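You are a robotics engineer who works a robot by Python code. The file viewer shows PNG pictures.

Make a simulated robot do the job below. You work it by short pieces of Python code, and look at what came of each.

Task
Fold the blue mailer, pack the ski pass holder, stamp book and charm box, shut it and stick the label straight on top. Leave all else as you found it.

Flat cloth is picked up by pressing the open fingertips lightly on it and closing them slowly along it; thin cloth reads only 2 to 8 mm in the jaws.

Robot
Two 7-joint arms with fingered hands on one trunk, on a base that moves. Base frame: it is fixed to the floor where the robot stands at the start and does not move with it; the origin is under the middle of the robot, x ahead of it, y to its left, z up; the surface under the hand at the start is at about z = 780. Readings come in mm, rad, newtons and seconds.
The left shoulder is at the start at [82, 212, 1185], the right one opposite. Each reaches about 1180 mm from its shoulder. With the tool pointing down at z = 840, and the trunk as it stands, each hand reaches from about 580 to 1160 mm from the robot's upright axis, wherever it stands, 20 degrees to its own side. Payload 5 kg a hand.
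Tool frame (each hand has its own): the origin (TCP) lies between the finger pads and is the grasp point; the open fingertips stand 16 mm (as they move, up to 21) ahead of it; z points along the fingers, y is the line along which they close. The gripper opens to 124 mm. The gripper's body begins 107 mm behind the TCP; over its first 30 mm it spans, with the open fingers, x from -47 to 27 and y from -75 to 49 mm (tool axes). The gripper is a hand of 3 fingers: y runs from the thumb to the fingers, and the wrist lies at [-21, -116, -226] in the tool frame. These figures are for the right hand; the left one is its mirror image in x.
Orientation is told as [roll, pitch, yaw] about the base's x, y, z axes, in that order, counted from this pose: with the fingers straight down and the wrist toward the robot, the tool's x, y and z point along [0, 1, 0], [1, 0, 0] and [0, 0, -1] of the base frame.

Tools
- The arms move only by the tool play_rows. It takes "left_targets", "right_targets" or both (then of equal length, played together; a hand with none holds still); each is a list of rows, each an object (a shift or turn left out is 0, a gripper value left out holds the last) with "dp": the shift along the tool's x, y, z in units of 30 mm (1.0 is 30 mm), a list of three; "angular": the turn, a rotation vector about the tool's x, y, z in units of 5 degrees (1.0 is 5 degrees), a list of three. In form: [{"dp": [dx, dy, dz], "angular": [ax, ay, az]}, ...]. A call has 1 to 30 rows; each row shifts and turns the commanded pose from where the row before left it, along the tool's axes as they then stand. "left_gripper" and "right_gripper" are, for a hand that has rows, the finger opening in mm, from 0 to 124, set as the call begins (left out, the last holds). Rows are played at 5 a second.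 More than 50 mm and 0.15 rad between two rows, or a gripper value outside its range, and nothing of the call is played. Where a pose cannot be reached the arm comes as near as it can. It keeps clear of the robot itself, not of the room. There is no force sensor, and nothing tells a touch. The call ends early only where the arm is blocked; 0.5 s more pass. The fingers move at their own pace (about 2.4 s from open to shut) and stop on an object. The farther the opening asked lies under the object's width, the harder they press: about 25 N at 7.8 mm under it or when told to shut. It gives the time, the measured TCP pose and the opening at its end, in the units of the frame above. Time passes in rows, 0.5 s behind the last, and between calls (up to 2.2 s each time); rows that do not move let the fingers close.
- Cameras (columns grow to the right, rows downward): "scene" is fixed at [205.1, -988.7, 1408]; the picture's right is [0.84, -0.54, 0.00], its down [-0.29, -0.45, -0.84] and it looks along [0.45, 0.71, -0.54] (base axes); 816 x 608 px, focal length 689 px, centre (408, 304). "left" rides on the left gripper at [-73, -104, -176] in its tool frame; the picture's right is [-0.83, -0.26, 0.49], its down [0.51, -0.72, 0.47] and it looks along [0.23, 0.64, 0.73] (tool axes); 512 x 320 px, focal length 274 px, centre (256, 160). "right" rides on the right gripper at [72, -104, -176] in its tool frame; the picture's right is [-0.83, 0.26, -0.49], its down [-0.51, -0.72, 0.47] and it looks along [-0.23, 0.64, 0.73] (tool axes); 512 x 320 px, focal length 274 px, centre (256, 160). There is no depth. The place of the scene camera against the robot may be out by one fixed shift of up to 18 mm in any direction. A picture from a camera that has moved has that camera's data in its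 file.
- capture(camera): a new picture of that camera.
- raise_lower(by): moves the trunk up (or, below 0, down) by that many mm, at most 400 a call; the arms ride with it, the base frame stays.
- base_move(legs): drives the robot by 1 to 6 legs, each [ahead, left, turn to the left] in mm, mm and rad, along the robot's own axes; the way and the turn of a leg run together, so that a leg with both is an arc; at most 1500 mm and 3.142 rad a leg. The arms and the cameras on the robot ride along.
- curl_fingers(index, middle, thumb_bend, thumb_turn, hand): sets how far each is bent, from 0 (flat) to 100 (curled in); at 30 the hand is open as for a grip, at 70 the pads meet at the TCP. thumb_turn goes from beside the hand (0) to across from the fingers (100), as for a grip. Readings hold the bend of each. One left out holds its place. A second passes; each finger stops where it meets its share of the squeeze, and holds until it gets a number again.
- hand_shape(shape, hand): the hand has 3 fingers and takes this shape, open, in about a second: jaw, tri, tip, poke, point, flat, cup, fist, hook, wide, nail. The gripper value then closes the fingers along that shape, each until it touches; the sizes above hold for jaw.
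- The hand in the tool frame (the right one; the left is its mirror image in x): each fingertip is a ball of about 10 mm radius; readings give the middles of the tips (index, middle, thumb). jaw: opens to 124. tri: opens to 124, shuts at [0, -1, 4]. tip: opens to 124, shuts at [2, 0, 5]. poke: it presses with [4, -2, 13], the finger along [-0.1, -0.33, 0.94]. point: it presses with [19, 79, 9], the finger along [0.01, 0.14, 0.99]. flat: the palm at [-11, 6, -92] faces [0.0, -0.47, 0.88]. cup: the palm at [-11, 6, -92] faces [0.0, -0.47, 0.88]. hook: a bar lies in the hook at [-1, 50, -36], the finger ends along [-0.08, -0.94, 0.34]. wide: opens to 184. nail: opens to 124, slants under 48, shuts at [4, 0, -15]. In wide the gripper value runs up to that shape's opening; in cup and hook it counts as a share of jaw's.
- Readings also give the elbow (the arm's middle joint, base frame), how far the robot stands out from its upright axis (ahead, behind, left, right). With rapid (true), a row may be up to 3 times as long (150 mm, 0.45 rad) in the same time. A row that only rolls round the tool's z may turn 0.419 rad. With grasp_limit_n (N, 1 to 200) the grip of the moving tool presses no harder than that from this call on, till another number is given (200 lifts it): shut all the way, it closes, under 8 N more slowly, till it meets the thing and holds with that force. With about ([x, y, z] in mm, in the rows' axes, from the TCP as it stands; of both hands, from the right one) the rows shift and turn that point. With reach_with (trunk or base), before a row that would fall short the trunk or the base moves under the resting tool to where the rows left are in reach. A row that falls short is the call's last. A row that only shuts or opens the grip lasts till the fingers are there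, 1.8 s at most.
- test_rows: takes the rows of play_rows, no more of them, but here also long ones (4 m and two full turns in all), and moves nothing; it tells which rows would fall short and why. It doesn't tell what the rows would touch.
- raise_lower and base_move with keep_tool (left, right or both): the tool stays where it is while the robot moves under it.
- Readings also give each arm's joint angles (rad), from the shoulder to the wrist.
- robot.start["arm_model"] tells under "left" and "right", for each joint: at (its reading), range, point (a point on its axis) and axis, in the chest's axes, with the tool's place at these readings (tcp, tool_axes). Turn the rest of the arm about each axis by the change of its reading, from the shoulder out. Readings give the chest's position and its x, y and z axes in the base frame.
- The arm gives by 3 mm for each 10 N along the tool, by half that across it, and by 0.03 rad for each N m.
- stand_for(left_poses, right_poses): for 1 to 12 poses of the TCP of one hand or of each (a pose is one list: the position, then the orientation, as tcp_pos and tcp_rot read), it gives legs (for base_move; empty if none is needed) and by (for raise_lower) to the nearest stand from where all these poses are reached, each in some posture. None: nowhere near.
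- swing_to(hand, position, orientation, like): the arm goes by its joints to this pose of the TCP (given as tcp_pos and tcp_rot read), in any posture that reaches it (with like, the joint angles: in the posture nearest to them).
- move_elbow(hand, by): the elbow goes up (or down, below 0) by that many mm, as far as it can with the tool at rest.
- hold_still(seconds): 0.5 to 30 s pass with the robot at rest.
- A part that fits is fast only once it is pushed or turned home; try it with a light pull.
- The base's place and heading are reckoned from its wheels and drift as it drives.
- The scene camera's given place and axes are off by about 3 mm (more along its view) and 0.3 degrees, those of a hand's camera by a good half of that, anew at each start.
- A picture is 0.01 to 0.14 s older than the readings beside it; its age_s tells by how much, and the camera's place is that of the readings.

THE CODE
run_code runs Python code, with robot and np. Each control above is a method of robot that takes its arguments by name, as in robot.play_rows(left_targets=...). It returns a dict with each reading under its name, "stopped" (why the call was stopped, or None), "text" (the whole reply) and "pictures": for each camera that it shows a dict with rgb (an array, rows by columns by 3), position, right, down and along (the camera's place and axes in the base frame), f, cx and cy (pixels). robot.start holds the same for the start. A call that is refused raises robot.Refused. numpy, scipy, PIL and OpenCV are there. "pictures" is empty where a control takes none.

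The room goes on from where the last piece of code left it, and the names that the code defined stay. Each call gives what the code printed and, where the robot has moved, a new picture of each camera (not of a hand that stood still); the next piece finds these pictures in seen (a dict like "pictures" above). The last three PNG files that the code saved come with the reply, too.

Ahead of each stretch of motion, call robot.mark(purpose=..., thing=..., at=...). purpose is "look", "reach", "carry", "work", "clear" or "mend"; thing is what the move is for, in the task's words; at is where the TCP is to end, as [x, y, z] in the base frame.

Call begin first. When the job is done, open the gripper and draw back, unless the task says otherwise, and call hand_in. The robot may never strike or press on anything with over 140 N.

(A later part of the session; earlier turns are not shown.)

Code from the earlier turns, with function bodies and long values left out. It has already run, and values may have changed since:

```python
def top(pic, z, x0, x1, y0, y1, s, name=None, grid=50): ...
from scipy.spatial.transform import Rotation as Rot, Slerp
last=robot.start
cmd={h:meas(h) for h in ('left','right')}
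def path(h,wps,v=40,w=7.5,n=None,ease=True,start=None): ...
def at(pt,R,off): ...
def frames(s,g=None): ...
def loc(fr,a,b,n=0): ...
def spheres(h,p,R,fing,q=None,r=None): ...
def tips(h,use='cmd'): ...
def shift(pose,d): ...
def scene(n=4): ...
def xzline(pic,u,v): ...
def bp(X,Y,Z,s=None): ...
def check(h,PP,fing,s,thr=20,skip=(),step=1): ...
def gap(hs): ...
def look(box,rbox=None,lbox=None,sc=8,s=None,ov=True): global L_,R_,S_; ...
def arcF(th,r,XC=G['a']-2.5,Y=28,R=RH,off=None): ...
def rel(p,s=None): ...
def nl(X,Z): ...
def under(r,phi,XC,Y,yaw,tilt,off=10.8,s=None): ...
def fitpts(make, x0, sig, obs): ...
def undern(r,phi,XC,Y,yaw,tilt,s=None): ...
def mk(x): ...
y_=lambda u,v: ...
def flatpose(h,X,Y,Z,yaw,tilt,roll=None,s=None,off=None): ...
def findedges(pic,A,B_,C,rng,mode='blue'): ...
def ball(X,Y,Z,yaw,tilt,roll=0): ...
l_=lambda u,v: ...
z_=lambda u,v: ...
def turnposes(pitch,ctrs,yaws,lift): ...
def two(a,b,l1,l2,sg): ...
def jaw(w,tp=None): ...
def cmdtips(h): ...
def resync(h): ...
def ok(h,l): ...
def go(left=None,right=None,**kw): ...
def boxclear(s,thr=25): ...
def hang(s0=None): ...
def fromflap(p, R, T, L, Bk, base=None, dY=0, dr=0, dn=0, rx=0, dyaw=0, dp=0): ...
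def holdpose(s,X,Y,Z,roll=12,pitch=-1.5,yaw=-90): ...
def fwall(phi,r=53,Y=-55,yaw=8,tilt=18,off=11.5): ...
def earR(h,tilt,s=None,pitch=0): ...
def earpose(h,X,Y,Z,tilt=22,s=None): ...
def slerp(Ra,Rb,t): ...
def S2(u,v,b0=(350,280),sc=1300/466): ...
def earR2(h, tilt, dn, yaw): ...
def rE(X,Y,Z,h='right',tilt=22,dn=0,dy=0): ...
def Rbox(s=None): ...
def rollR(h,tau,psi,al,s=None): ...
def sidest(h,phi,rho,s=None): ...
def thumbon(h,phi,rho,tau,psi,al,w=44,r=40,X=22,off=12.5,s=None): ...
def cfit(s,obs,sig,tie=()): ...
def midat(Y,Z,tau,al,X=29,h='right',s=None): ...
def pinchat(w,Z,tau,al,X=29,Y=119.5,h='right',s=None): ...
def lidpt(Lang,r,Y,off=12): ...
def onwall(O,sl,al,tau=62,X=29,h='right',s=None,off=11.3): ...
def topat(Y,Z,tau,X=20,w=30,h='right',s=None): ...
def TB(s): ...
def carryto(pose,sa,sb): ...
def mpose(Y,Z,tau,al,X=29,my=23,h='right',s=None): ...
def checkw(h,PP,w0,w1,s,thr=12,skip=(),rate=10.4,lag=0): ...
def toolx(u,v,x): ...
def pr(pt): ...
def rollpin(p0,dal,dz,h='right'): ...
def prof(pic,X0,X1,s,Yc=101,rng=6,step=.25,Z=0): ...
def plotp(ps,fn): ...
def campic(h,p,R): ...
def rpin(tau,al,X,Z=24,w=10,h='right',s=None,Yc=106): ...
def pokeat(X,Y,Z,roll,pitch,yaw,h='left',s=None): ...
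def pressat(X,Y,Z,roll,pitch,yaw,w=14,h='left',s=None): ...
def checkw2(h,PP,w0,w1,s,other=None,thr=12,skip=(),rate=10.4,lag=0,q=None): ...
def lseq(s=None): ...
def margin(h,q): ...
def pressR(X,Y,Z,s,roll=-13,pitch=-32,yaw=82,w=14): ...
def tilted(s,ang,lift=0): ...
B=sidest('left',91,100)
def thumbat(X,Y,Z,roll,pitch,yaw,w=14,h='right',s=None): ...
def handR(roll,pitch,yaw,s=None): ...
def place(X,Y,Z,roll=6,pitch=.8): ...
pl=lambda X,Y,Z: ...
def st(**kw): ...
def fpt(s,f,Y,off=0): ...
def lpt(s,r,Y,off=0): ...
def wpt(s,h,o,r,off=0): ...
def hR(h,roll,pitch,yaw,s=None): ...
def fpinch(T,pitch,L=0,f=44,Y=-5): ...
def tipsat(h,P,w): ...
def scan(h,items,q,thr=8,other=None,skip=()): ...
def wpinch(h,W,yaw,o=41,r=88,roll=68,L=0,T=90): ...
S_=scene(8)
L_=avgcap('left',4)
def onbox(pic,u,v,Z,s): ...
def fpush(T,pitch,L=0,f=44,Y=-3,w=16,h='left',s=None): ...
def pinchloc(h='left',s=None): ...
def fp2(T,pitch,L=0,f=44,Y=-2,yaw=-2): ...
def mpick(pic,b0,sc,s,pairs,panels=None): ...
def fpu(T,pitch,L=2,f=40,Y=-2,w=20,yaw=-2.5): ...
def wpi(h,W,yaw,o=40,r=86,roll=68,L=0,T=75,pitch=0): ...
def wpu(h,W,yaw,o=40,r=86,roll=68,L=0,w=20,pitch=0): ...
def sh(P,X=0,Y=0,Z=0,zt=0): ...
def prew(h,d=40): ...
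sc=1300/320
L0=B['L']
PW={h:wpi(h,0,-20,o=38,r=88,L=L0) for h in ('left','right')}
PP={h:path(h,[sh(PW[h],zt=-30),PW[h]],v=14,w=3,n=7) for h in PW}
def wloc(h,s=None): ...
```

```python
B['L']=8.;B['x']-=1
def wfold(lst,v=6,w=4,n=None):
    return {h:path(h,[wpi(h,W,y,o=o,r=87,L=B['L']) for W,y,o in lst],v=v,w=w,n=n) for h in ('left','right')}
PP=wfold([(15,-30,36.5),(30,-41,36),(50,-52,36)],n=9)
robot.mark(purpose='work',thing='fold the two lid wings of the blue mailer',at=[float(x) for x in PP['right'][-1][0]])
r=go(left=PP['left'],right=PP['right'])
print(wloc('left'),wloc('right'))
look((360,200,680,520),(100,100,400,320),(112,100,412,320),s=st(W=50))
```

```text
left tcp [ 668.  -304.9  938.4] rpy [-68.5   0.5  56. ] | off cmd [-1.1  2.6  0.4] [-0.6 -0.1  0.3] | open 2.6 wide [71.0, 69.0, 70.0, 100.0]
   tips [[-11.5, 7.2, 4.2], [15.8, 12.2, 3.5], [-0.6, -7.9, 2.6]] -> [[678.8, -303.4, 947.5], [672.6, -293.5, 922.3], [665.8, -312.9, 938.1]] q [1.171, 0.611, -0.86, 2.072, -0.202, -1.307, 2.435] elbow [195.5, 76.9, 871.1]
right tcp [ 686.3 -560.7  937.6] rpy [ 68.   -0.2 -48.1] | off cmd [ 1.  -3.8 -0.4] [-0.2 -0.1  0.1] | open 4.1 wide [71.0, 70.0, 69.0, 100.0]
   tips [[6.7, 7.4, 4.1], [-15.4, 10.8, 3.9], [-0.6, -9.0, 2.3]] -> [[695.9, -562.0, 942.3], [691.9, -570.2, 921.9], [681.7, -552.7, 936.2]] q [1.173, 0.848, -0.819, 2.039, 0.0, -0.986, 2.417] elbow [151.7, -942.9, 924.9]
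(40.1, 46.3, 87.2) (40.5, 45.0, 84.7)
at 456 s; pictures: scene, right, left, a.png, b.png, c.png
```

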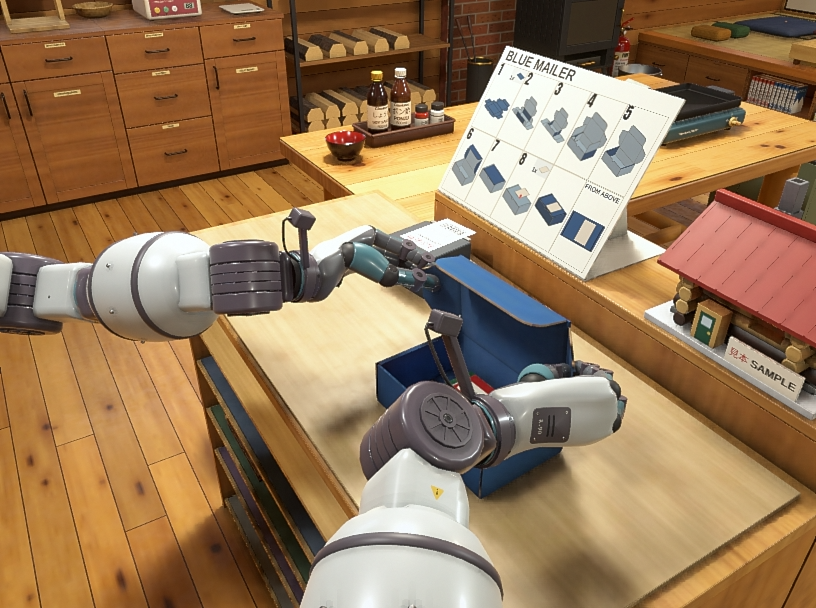

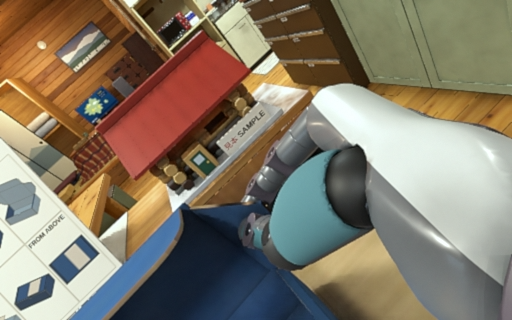

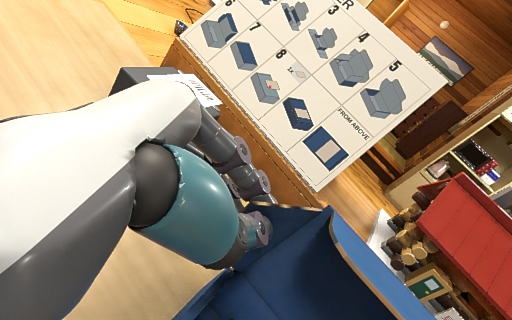

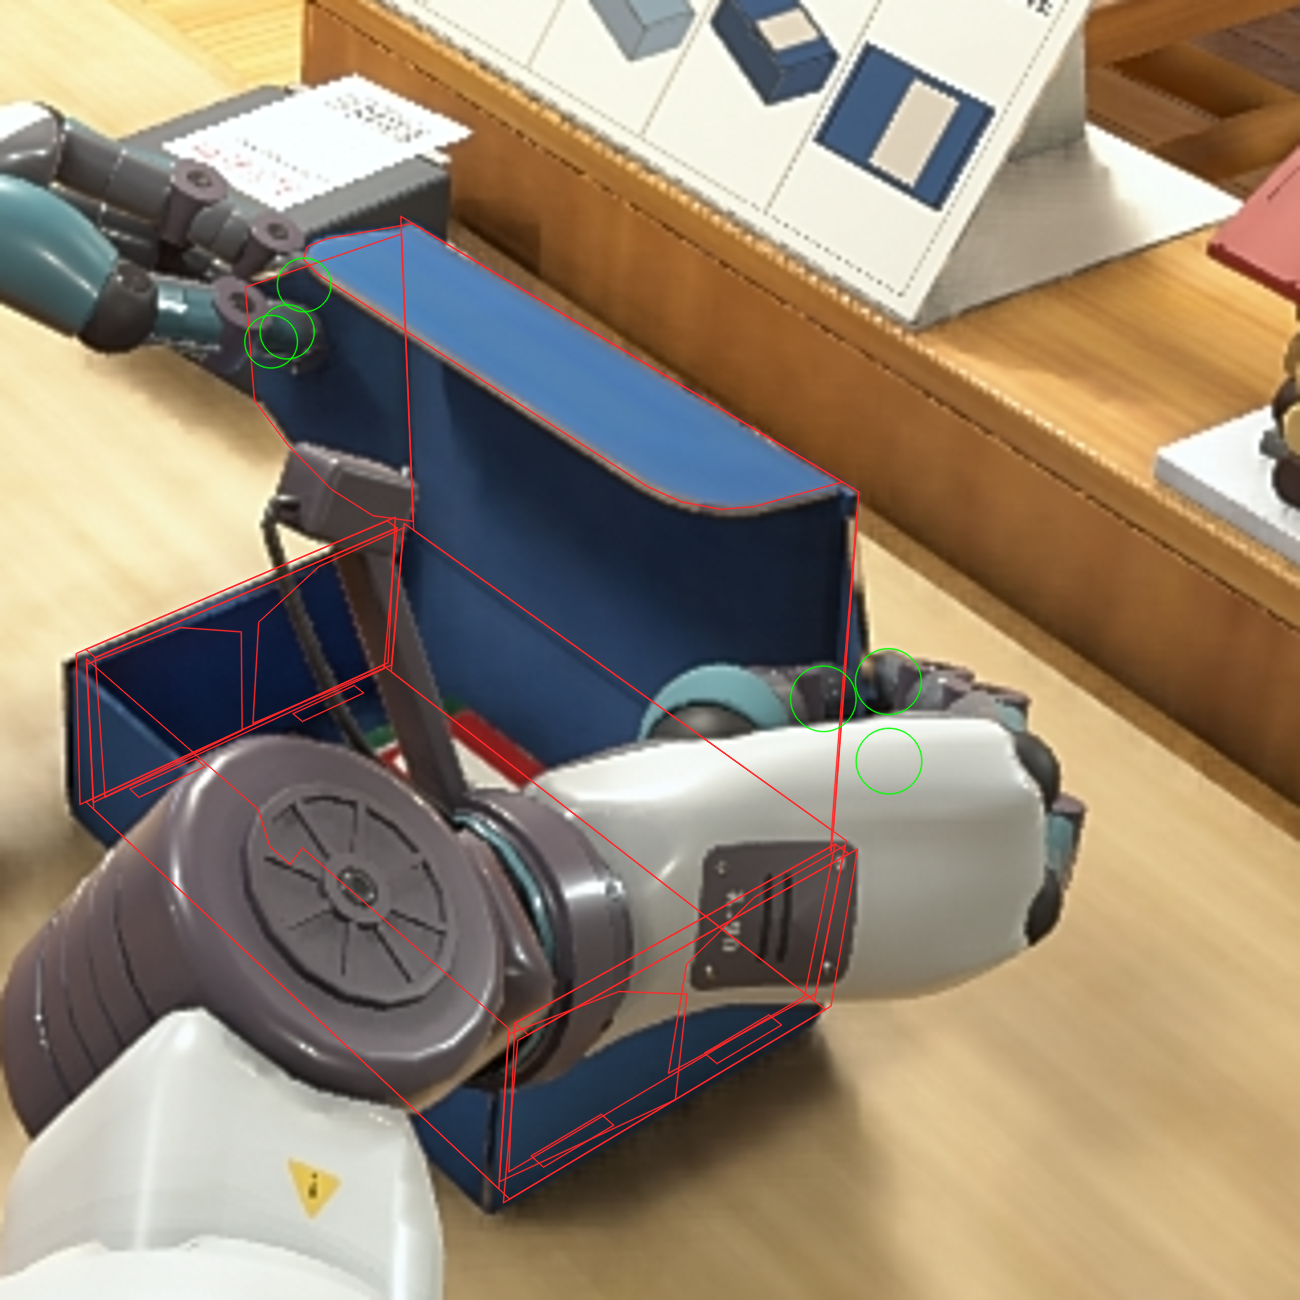

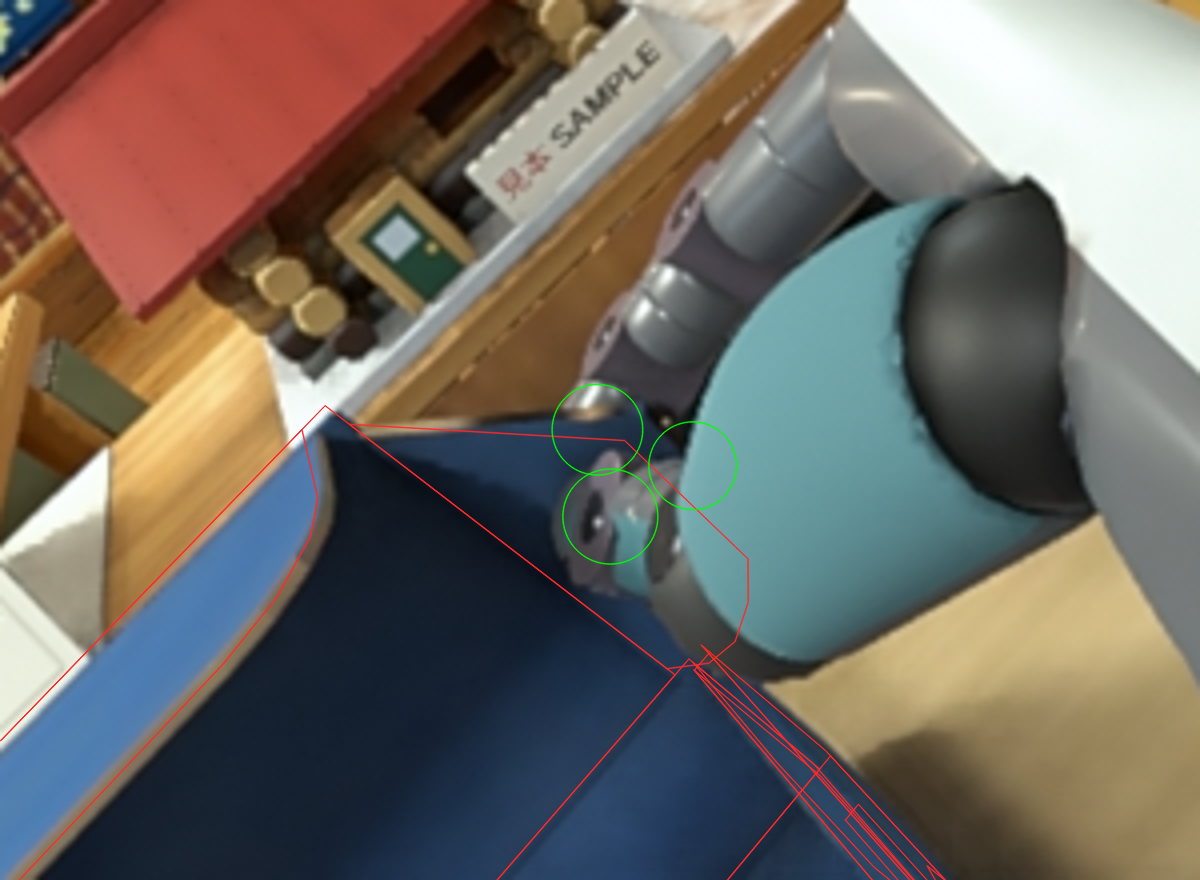

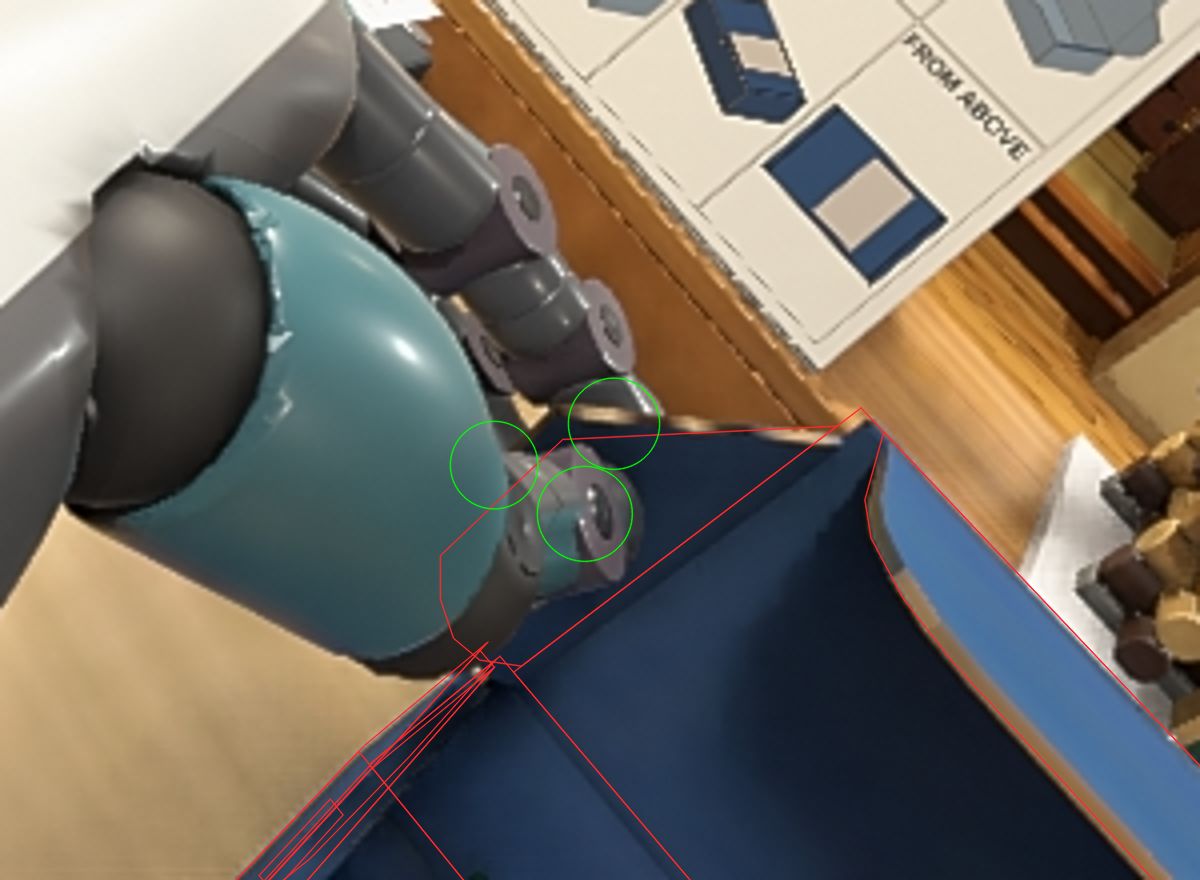

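```python
B['x']-=4;B['L']=6.5
PP=wfold([(65,-57,38),(80,-60,38),(95,-61,37)],n=7)
for h in PP: checkw2(h,PP[h][-1:],2,2,st(W=90),thr=8,skip=('W+','W-'))
r=go(left=PP['left'],right=PP['right'])
print(wloc('left'),wloc('right'))
look((360,200,680,520),(100,100,400,320),(112,100,412,320),s=st(W=88))
```

```text
left tcp [ 658.3 -330.2  939.4] rpy [-68.3   0.   65.8] | off cmd [-0.7  4.5  1.3] [-0.1 -0.3  1.1] | open 1.7 wide [70.0, 71.0, 70.0, 100.0]
   tips [[-7.9, 9.4, 4.9], [16.3, 7.4, 3.7], [-1.5, -10.0, 2.9]] -> [[669.0, -324.7, 944.9], [659.0, -322.4, 922.9], [657.2, -340.7, 939.7]] q [1.18, 0.478, -0.904, 2.056, -0.363, -1.539, 2.463] elbow [213.9, 16.7, 849.0]
right tcp [ 673.7 -535.5  937. ] rpy [ 68.2   0.1 -58.2] | off cmd [ 2.  -4.7 -1.1] [ 0.2 -0.2 -0.9] | open 3.0 wide [70.0, 71.0, 69.0, 100.0]
   tips [[6.4, 9.9, 4.5], [-14.9, 7.3, 1.2], [0.9, -10.4, 3.0]] -> [[684.5, -540.5, 941.3], [673.8, -544.0, 922.7], [670.9, -525.0, 936.7]] q [1.15, 0.719, -0.819, 2.082, -0.161, -1.258, 2.463] elbow [168.6, -893.9, 888.4]
(39.1, 87.5, 87.3) (38.0, 86.5, 84.7)
at 458 s; pictures: scene, right, left, a.png, b.png, c.png
```

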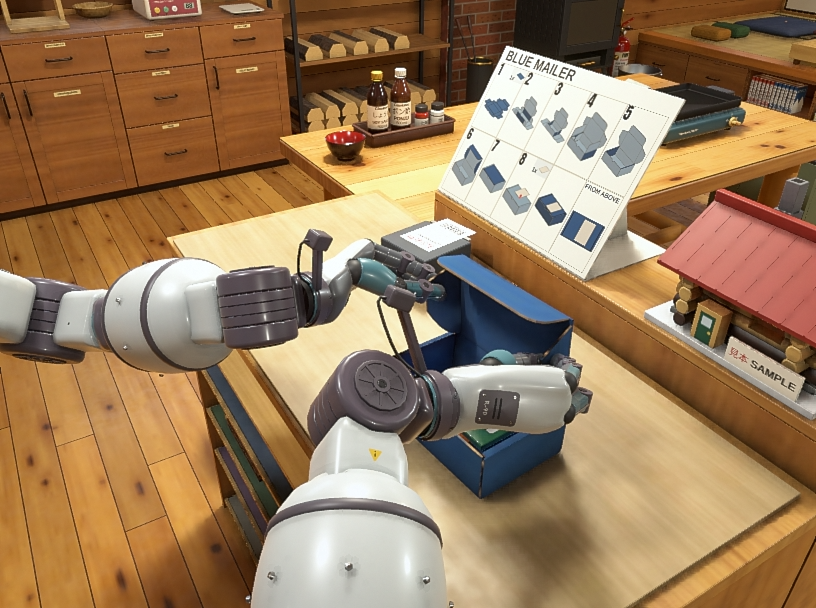

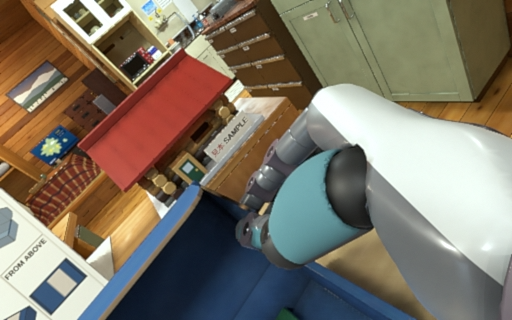

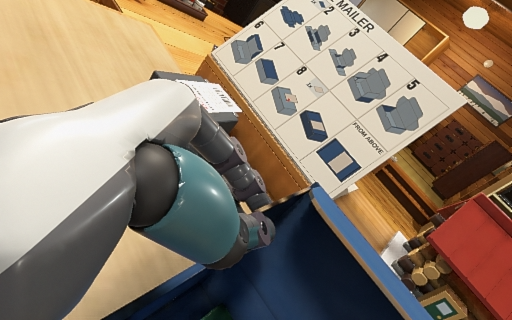

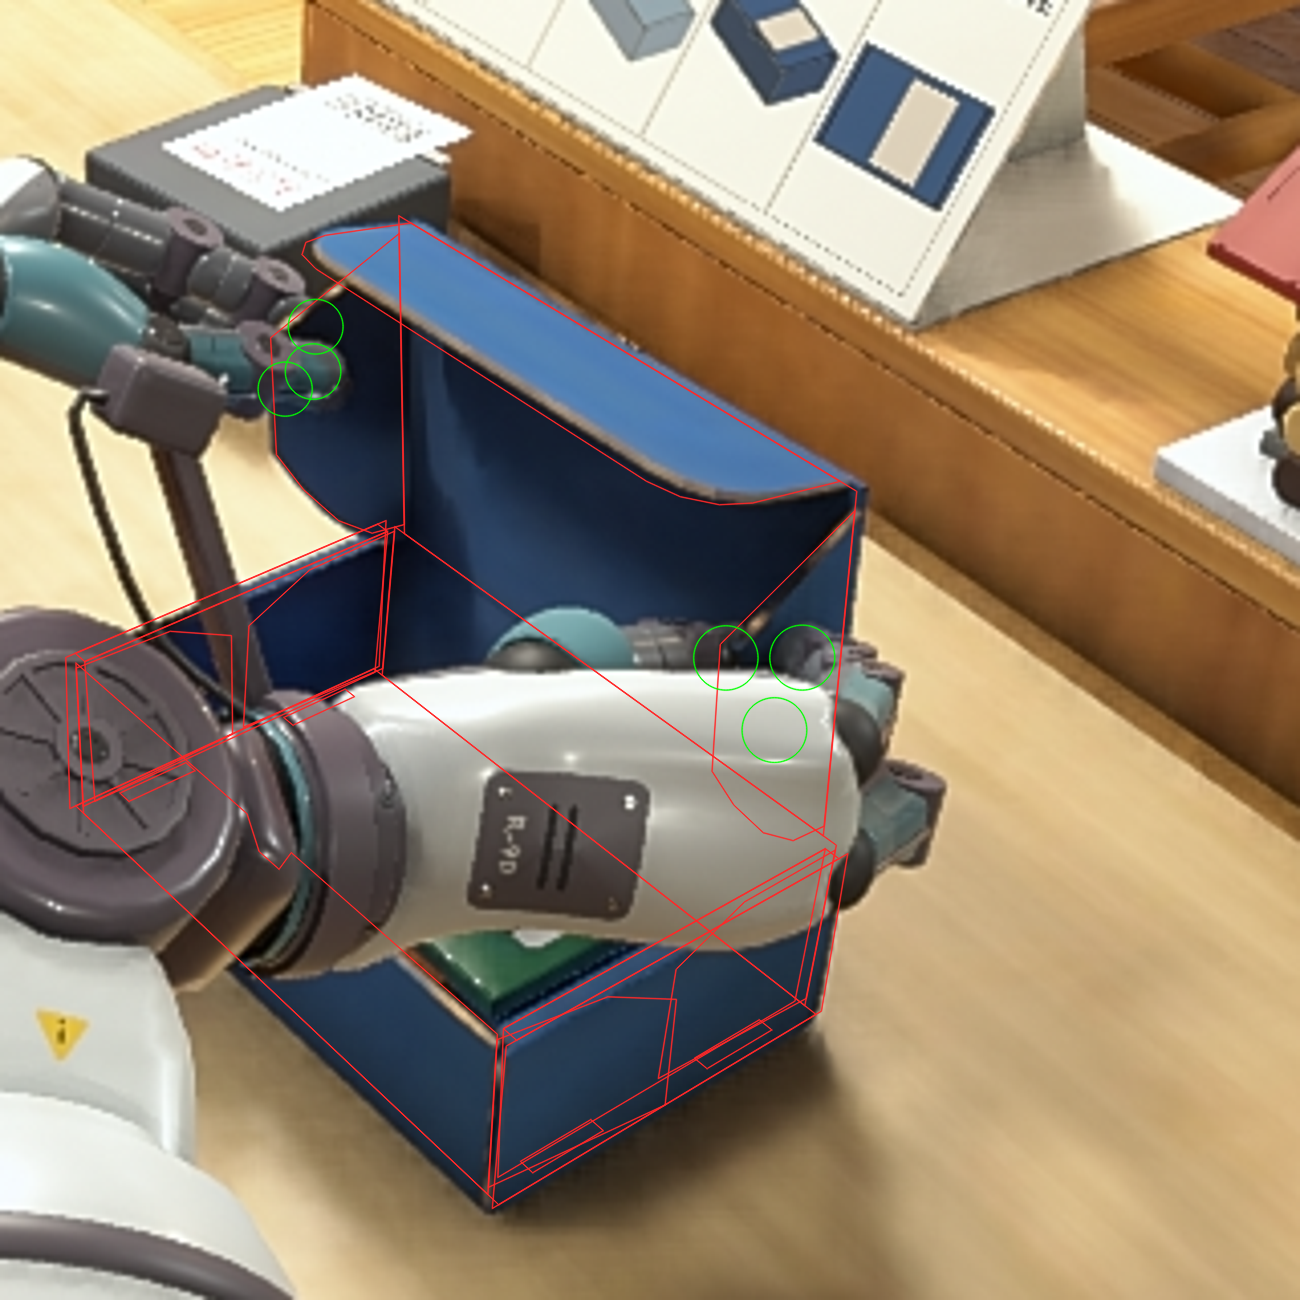

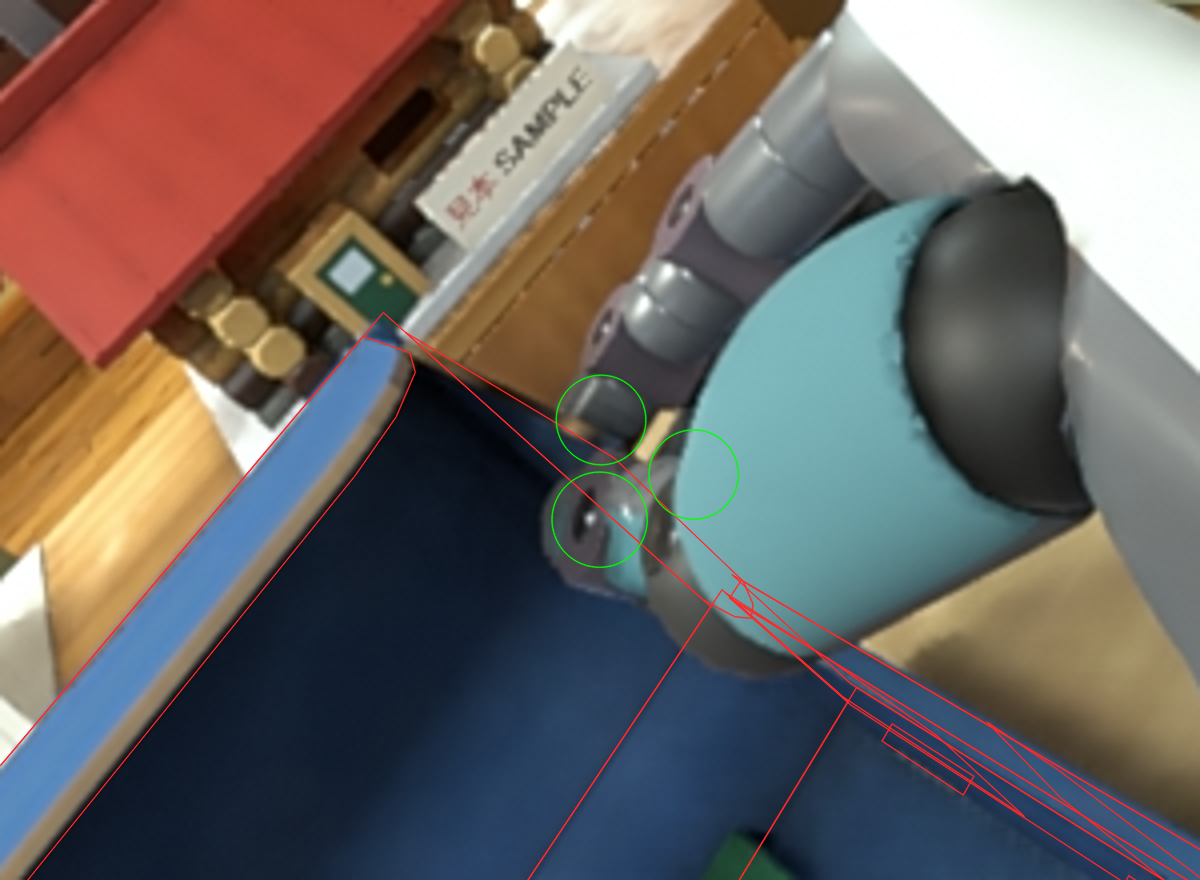

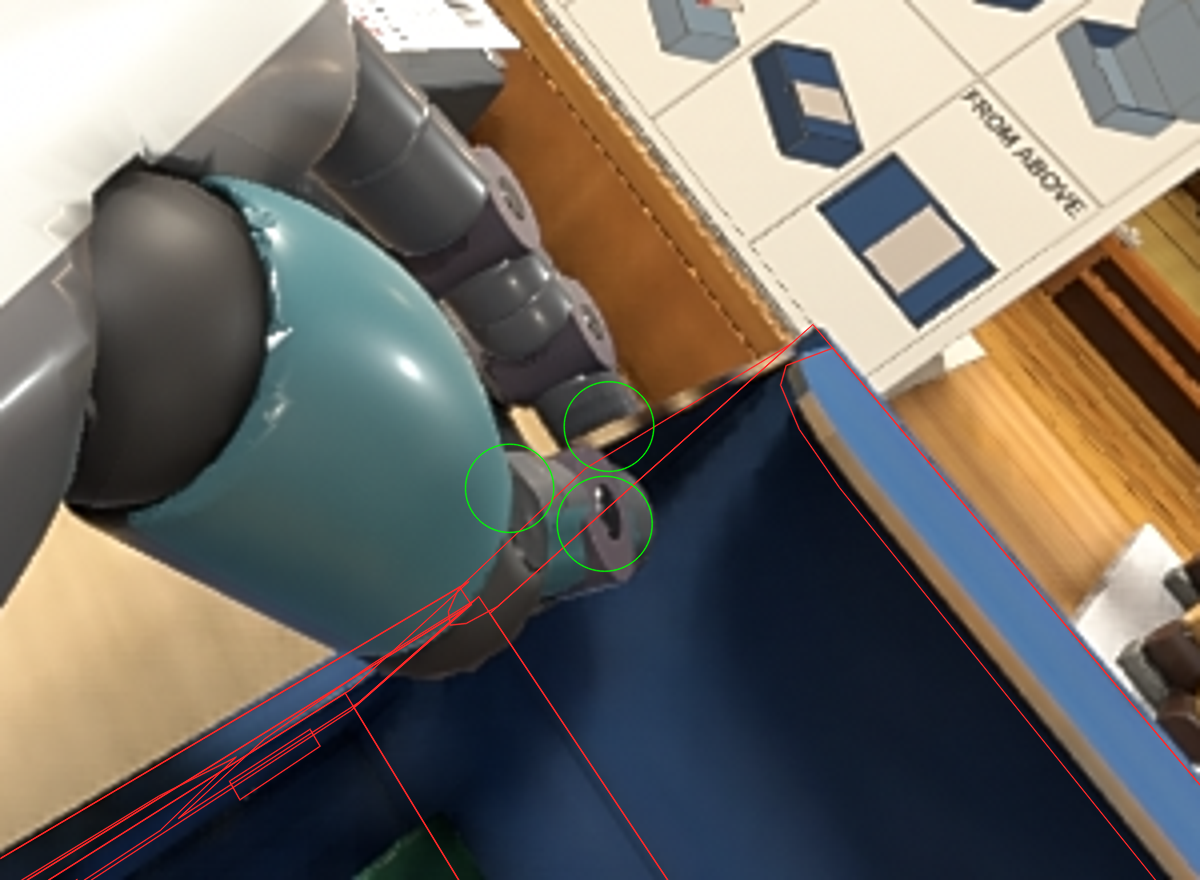

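```python
B['x']-=1.5;B['L']=6.
def wpush(lst,n=None,start=None):
    return {h:path(h,[wpu(h,W,y,o=o,r=87,L=B['L']) for W,y,o in lst],v=6,w=3,n=n,start=start and start[h],ease=False) for h in ('left','right')}
P1=wpush([(97,-60,37)],n=2)
P2=wpush([(110,-58,35),(121,-56,33)],n=4,start={h:P1[h][-1] for h in P1})
PP={h:P1[h]+P2[h] for h in P1}
for h in PP: print([rel(p[0]).round(0) for p in PP[h]])
print(gap([spheres(h,*PP[h][-1],jaw(20),np.array(last[h+'_joint angles'])) for h in PP]))
robot.mark(purpose='work',thing='fold the two lid wings of the blue mailer',at=[float(x) for x in PP['right'][-1][0]])
r=go(left=PP['left'],right=PP['right'],lg=20,rg=20)
look((360,200,680,520),(100,100,400,320),(112,100,412,320),s=st(W=118))
```

```text
[array([-17., -94., 150.]), array([-11., -90., 151.]), array([-11., -87., 151.]), array([-11., -84., 151.]), array([-12., -80., 151.]), array([-14., -77., 151.])]
[array([-17.,  94., 150.]), array([-11.,  90., 151.]), array([-11.,  87., 151.]), array([-11.,  84., 151.]), array([-12.,  80., 151.]), array([-14.,  77., 151.])]
(75.7, 'wrist', 'wrist')
left tcp [ 650.6 -355.5  940. ] rpy [-68.2   0.1  60.2] | off cmd [-0.3  0.4  1. ] [-0.2 -0.1  0.5] | open 23.7 wide [63.0, 63.0, 62.0, 100.0]
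   tips [[-8.4, 20.2, 4.4], [15.5, 19.1, 5.2], [0.0, -21.4, 4.1]] -> [[666.9, -341.5, 946.1], [659.3, -338.5, 923.6], [643.3, -376.0, 938.5]] q [1.178, 0.478, -0.913, 2.072, -0.326, -1.477, 2.433] elbow [213.9, 16.7, 849.0]
right tcp [ 661.9 -510.7  936. ] rpy [ 67.8   0.3 -52.3] | off cmd [ 1.  -0.2 -3. ] [ 0.1  0.3 -0. ] | open 22.5 wide [62.0, 64.0, 63.0, 100.0]
   tips [[9.2, 21.3, 4.8], [-15.0, 20.7, 3.5], [-0.2, -20.6, 4.7]] -> [[681.2, -522.7, 942.6], [672.6, -528.5, 920.7], [652.7, -491.8, 934.1]] q [1.155, 0.737, -0.838, 2.105, -0.106, -1.189, 2.433] elbow [168.9, -903.3, 894.5]
at 460 s; pictures: scene, right, left, a.png, b.png, c.png
```

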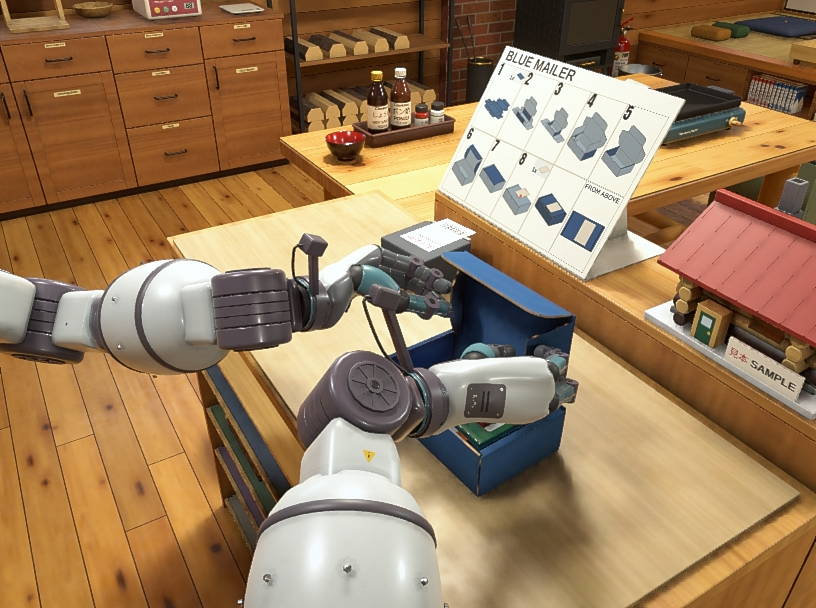

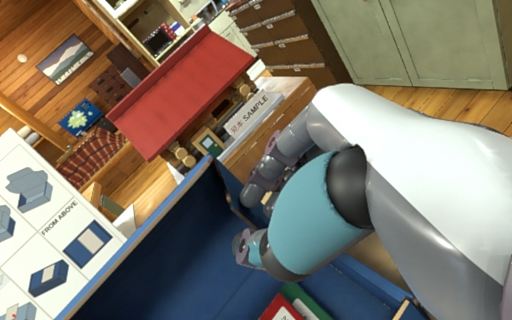

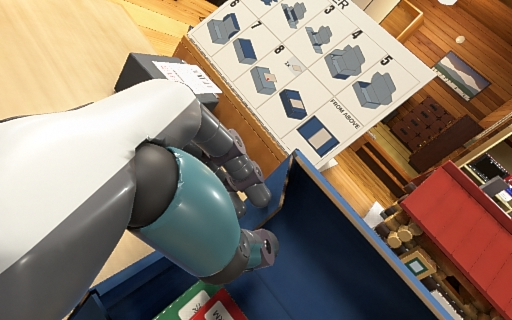

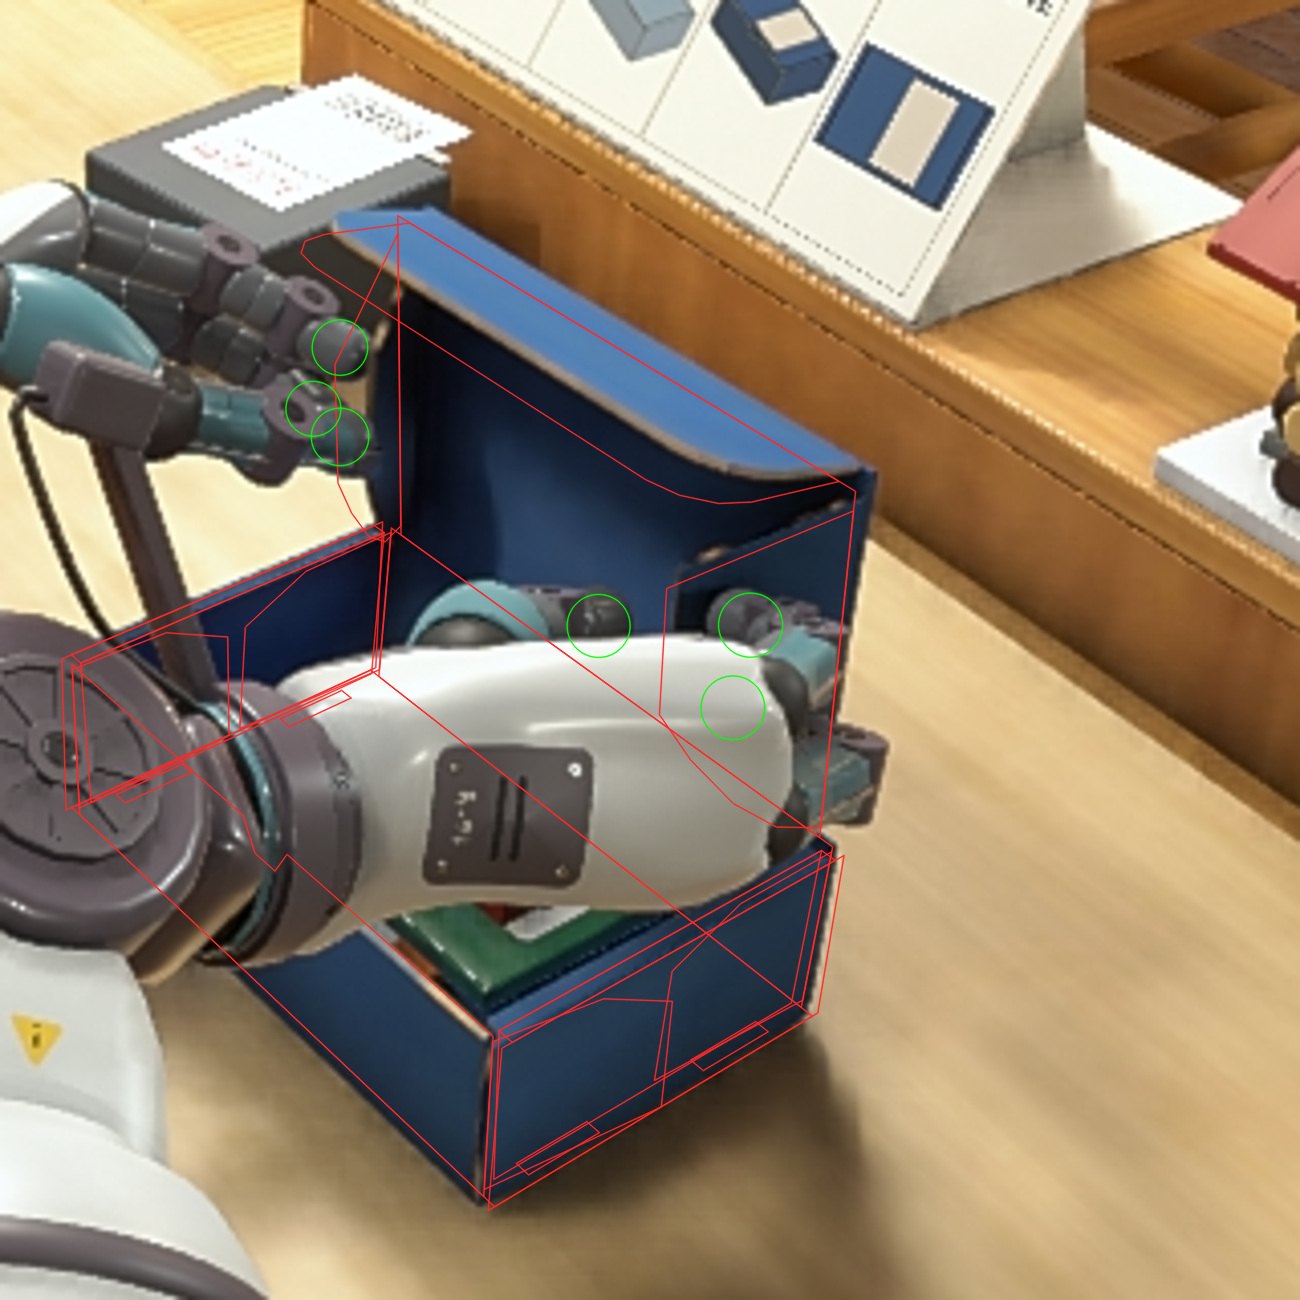

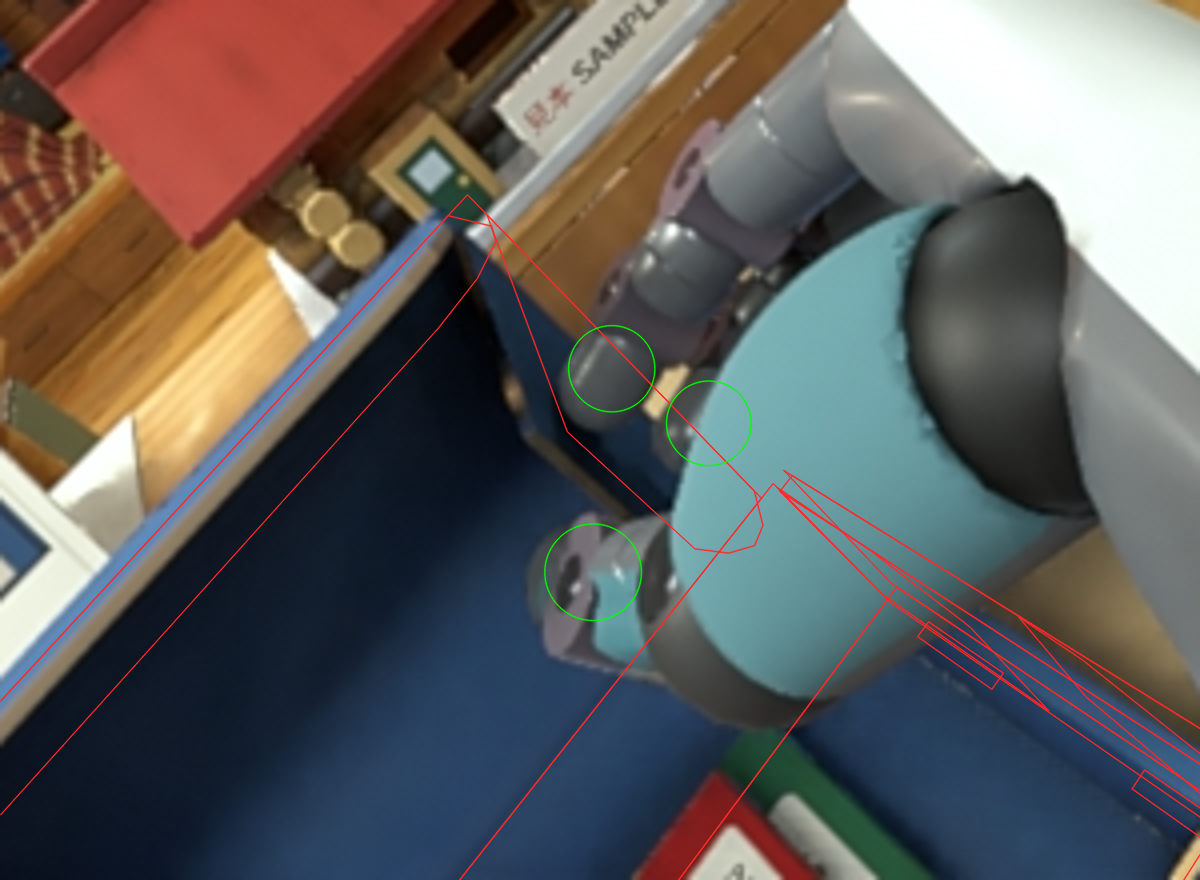

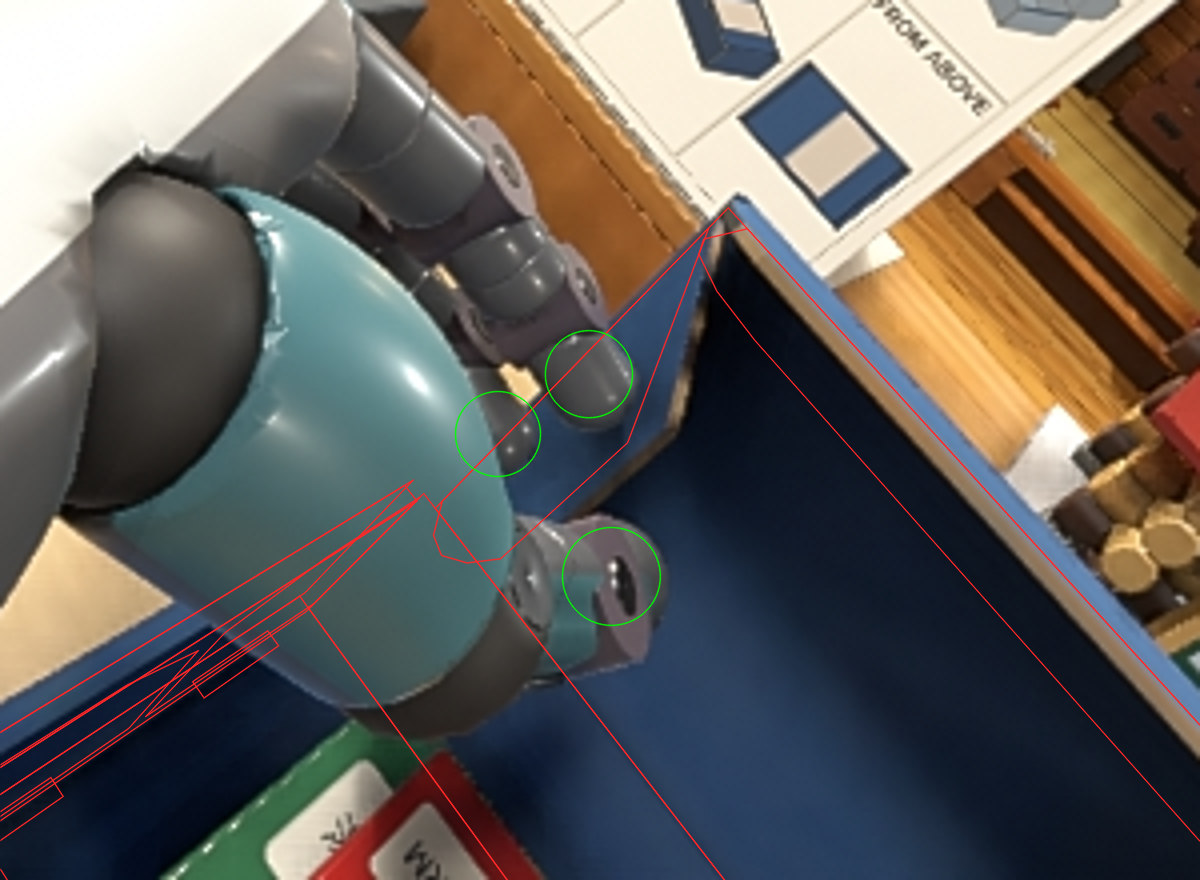

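```python
def Rlid(dL):  # rotation of the lid about its hinge by dL degrees (closing)
    return Rot.from_rotvec(np.radians(dL)*Rbox()[:,1]).as_matrix()
def corner(h,L,W,o=25,r=100,w=24,ori=(30,0,32),L0=8,off=10.5,k=1.0):
    R=Rlid((L-L0)*k)@hR(h,*ori)
    return at(wpt(st(W=W,L=L),h,o,r,off=off),R,(0,-w/2-10.5,3.2))
def lidco(p,s):
    o,ex,ey,n=frames(s)['L'];d=np.array(p)-o;return np.array([d@ex,rel(p,s)[1],d@n]).round(1)
qs={h:np.array(last[h+'_joint angles']) for h in ('left','right')}
for ori in [(30,0,32),(30,10,32),(40,0,20)]:
  sps={}
  print('ORI',ori)
  for h in ('left','right'):
    items=[(corner(h,L,W,ori=ori),24,st(L=L,W=W,T=72)) for L,W in [(8,68),(8,97),(25,97),(45,97),(62,97)]]
    q,sps[h]=scan(h,items,qs[h],thr=8)
  print([gap([a,b]) for a,b in zip(sps['left'],sps['right'])])
  print([lidco(t,st(L=8)) for t in tipsat('right',corner('right',8,97,ori=ori),24)])
```

```text
ORI (30, 0, 32)
[ -59. -108.  165.] [-30.   0. -28.] 0.0 [ 1.8  0.7 -1.2  1.5  1.6 -1.   0.3] {('index', 'L'): 3.6, ('thumb', 'W-'): -0.3} 
[-52. -97. 164.] [-30.   0. -28.] 0.0 [ 1.7  0.7 -1.1  1.5  1.5 -1.   0.4] {('index', 'L'): -3.6, ('middle', 'L'): 6.1, ('thumb', 'W-'): -0.3} 
[-24. -97. 155.] [-21. -14. -29.] 0.0 [ 1.6  0.8 -1.   1.8  1.2 -0.8  0.4] {('index', 'L'): -3.6, ('middle', 'L'): 6.1, ('thumb', 'W-'): -0.3} 
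[  5. -97. 134.] [ -8. -31. -34.] 0.0 [ 1.4  0.8 -1.   2.   0.8 -0.6  0.6] {('index', 'L'): -3.6, ('middle', 'L'): 6.1, ('thumb', 'W-'): -0.3} 
[ 22. -97. 110.] [  6. -43. -43.] 0.0 [ 1.2  0.8 -0.9  2.   0.3 -0.5  0.6] {('index', 'L'): -3.6, ('middle', 'L'): 6.1, ('thumb', 'W-'): -0.3} 
[-59. 108. 165.] [30.  0. 36.] 0.0 [ 1.8  0.7 -1.1  1.3  1.8 -1.1 -0. ] {('index', 'L'): 3.6, ('thumb', 'W+'): -0.3} 
[-52.  97. 164.] [30.  0. 36.] 0.0 [ 1.7  0.7 -1.   1.4  1.7 -1.2  0. ] {('index', 'L'): -3.6, ('middle', 'L'): 6.1, ('thumb', 'W+'): -0.3} 
[-24.  97. 155.] [ 21. -14.  37.] 0.0 [ 1.5  0.8 -0.9  1.6  1.6 -0.9 -0. ] {('index', 'L'): -3.6, ('middle', 'L'): 6.1, ('thumb', 'W+'): -0.3} 
[  5.  97. 134.] [  8. -31.  42.] 0.0 [ 1.3  0.9 -0.8  1.9  1.4 -0.6 -0.1] {('index', 'L'): -3.6, ('middle', 'L'): 6.1, ('thumb', 'W+'): -0.3} 
[ 22.  97. 110.] [ -6. -43.  50.] 0.0 [ 1.1  1.  -0.8  1.9  1.4 -0.3 -0.4] {('index', 'L'): -3.6, ('middle', 'L'): 6.1, ('thumb', 'W+'): -0.3} 
[(156.3, 'index', 'index'), (132.9, 'index', 'index'), (132.9, 'index', 'index'), (132.9, 'index', 'index'), (132.9, 'index', 'index')]
[array([99.6, 76.6, -7.4]), array([ 86.3,  94.6, -17.4]), array([100. , 107.1,  26.2])]
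ORI (30, 10, 32)
[ -59. -108.  161.] [-30.  10. -28.] 0.0 [ 1.8  0.6 -1.1  1.4  1.6 -1.2  0.4] {('index', 'L'): 2.7, ('index', 'W-'): 7.8, ('thumb', 'W-'): -0.3} 
[-52. -96. 160.] [-30.  10. -28.] 0.0 [ 1.8  0.6 -1.1  1.4  1.6 -1.2  0.4] {('index', 'L'): -4.5, ('middle', 'L'): 3.4, ('middle', 'W-'): 5.4, ('thumb', 'W-'): -0.3} 
[-25. -96. 151.] [-21.  -4. -28.] 0.0 [ 1.7  0.7 -1.1  1.7  1.3 -1.   0.5] {('index', 'L'): -4.5, ('middle', 'L'): 3.4, ('middle', 'W-'): 5.4, ('thumb', 'W-'): -0.3} 
[  2. -96. 131.] [-10. -21. -30.] 0.0 [ 1.5  0.8 -1.1  1.9  0.9 -0.8  0.6] {('index', 'L'): -4.5, ('middle', 'L'): 3.4, ('middle', 'W-'): 5.4, ('thumb', 'W-'): -0.3} 
[ 19. -96. 108.] [  2. -35. -36.] 0.0 [ 1.3  0.8 -1.   2.1  0.4 -0.6  0.7] {('index', 'L'): -4.5, ('middle', 'L'): 3.4, ('middle', 'W-'): 5.4, ('thumb', 'W-'): -0.3} 
[-59. 108. 161.] [30. 10. 36.] 0.0 [ 1.8  0.7 -1.1  1.2  1.8 -1.3  0.1] {('index', 'L'): 2.7, ('index', 'W+'): 7.8, ('thumb', 'W+'): -0.3} 
[-52.  96. 160.] [30. 10. 36.] 0.0 [ 1.8  0.7 -1.1  1.3  1.7 -1.3  0.1] {('index', 'L'): -4.5, ('middle', 'L'): 3.4, ('middle', 'W+'): 5.4, ('thumb', 'W+'): -0.3} 
[-25.  96. 151.] [21. -4. 35.] 0.0 [ 1.6  0.8 -1.   1.6  1.6 -1.1  0.1] {('index', 'L'): -4.5, ('middle', 'L'): 3.4, ('middle', 'W+'): 5.4, ('thumb', 'W+'): -0.3} 
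[  2.  96. 131.] [ 10. -21.  38.] 0.0 [ 1.4  0.9 -0.9  1.8  1.3 -0.7  0.1] {('index', 'L'): -4.5, ('middle', 'L'): 3.4, ('middle', 'W+'): 5.4, ('thumb', 'W+'): -0.3} 
[ 19.  96. 108.] [ -2. -35.  43.] 0.0 [ 1.3  1.  -0.9  1.9  1.  -0.4  0.1] {('index', 'L'): -4.5, ('middle', 'L'): 3.4, ('middle', 'W+'): 5.4, ('thumb', 'W+'): -0.3} 
[(151.0, 'index', 'index'), (127.6, 'index', 'index'), (127.6, 'index', 'index'), (127.6, 'index', 'index'), (127.6, 'index', 'index')]
[array([91.9, 76.7, -6.5]), array([ 78.9,  95.8, -14.7]), array([100. , 107.1,  26.2])]
ORI (40, 0, 20)
[ -61. -113.  165.] [-40.   0. -16.] 0.0 [ 1.7  0.8 -1.1  1.6  1.6 -0.8  0.6] {('thumb', 'W-'): -0.3} 
[ -54. -101.  164.] [-40.   0. -16.] 0.0 [ 1.6  0.7 -1.1  1.6  1.5 -0.9  0.6] {('index', 'L'): 2.3, ('middle', 'L'): 7.3, ('thumb', 'W-'): -0.3} 
[ -26. -101.  155.] [-34. -16. -17.] 0.0 [ 1.5  0.8 -1.   1.8  1.2 -0.7  0.7] {('index', 'L'): 2.3, ('middle', 'L'): 7.3, ('thumb', 'W-'): -0.3} 
[   3. -101.  135.] [-26. -34. -21.] 0.0 [ 1.3  0.9 -0.9  2.   0.7 -0.5  0.8] {('index', 'L'): 2.3, ('middle', 'L'): 7.3, ('thumb', 'W-'): -0.3} 
[  21. -101.  111.] [-15. -49. -28.] 0.0 [ 1.1  0.8 -0.8  2.   0.3 -0.3  0.8] {('index', 'L'): 2.3, ('middle', 'L'): 7.3, ('thumb', 'W-'): -0.3} 
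[-61. 113. 165.] [40.  0. 24.] 0.0 [ 1.7  0.8 -1.1  1.4  1.8 -1.   0.2] {('thumb', 'W+'): -0.3} 
[-54. 101. 164.] [40.  0. 24.] 0.0 [ 1.6  0.8 -0.9  1.4  1.7 -1.1  0.2] {('index', 'L'): 2.3, ('middle', 'L'): 7.3, ('thumb', 'W+'): -0.3} 
[-26. 101. 155.] [ 34. -16.  25.] 0.0 [ 1.4  0.8 -0.8  1.7  1.6 -0.8  0.1] {('index', 'L'): 2.3, ('middle', 'L'): 7.3, ('thumb', 'W+'): -0.3} 
[  3. 101. 135.] [ 26. -34.  28.] 0.0 [ 1.1  0.9 -0.6  1.8  1.5 -0.6 -0.1] {('index', 'L'): 2.3, ('middle', 'L'): 7.3, ('thumb', 'W+'): -0.3} 
[ 21. 101. 111.] [ 15. -49.  35.] 0.0 [ 0.9  0.7 -0.3  1.9  1.7 -0.5 -0.7] {('index', 'L'): 2.3, ('middle', 'L'): 7.3, ('thumb', 'W+'): -0.3} 
[(174.3, 'index', 'index'), (150.9, 'index', 'index'), (150.9, 'index', 'index'), (150.9, 'index', 'index'), (150.9, 'index', 'index')]
[array([100.4,  84.8, -13.3]), array([ 84.1, 102.5, -18.1]), array([100. , 107.1,  26.2])]
at 460 s; pictures: none, as the robot has not moved
```

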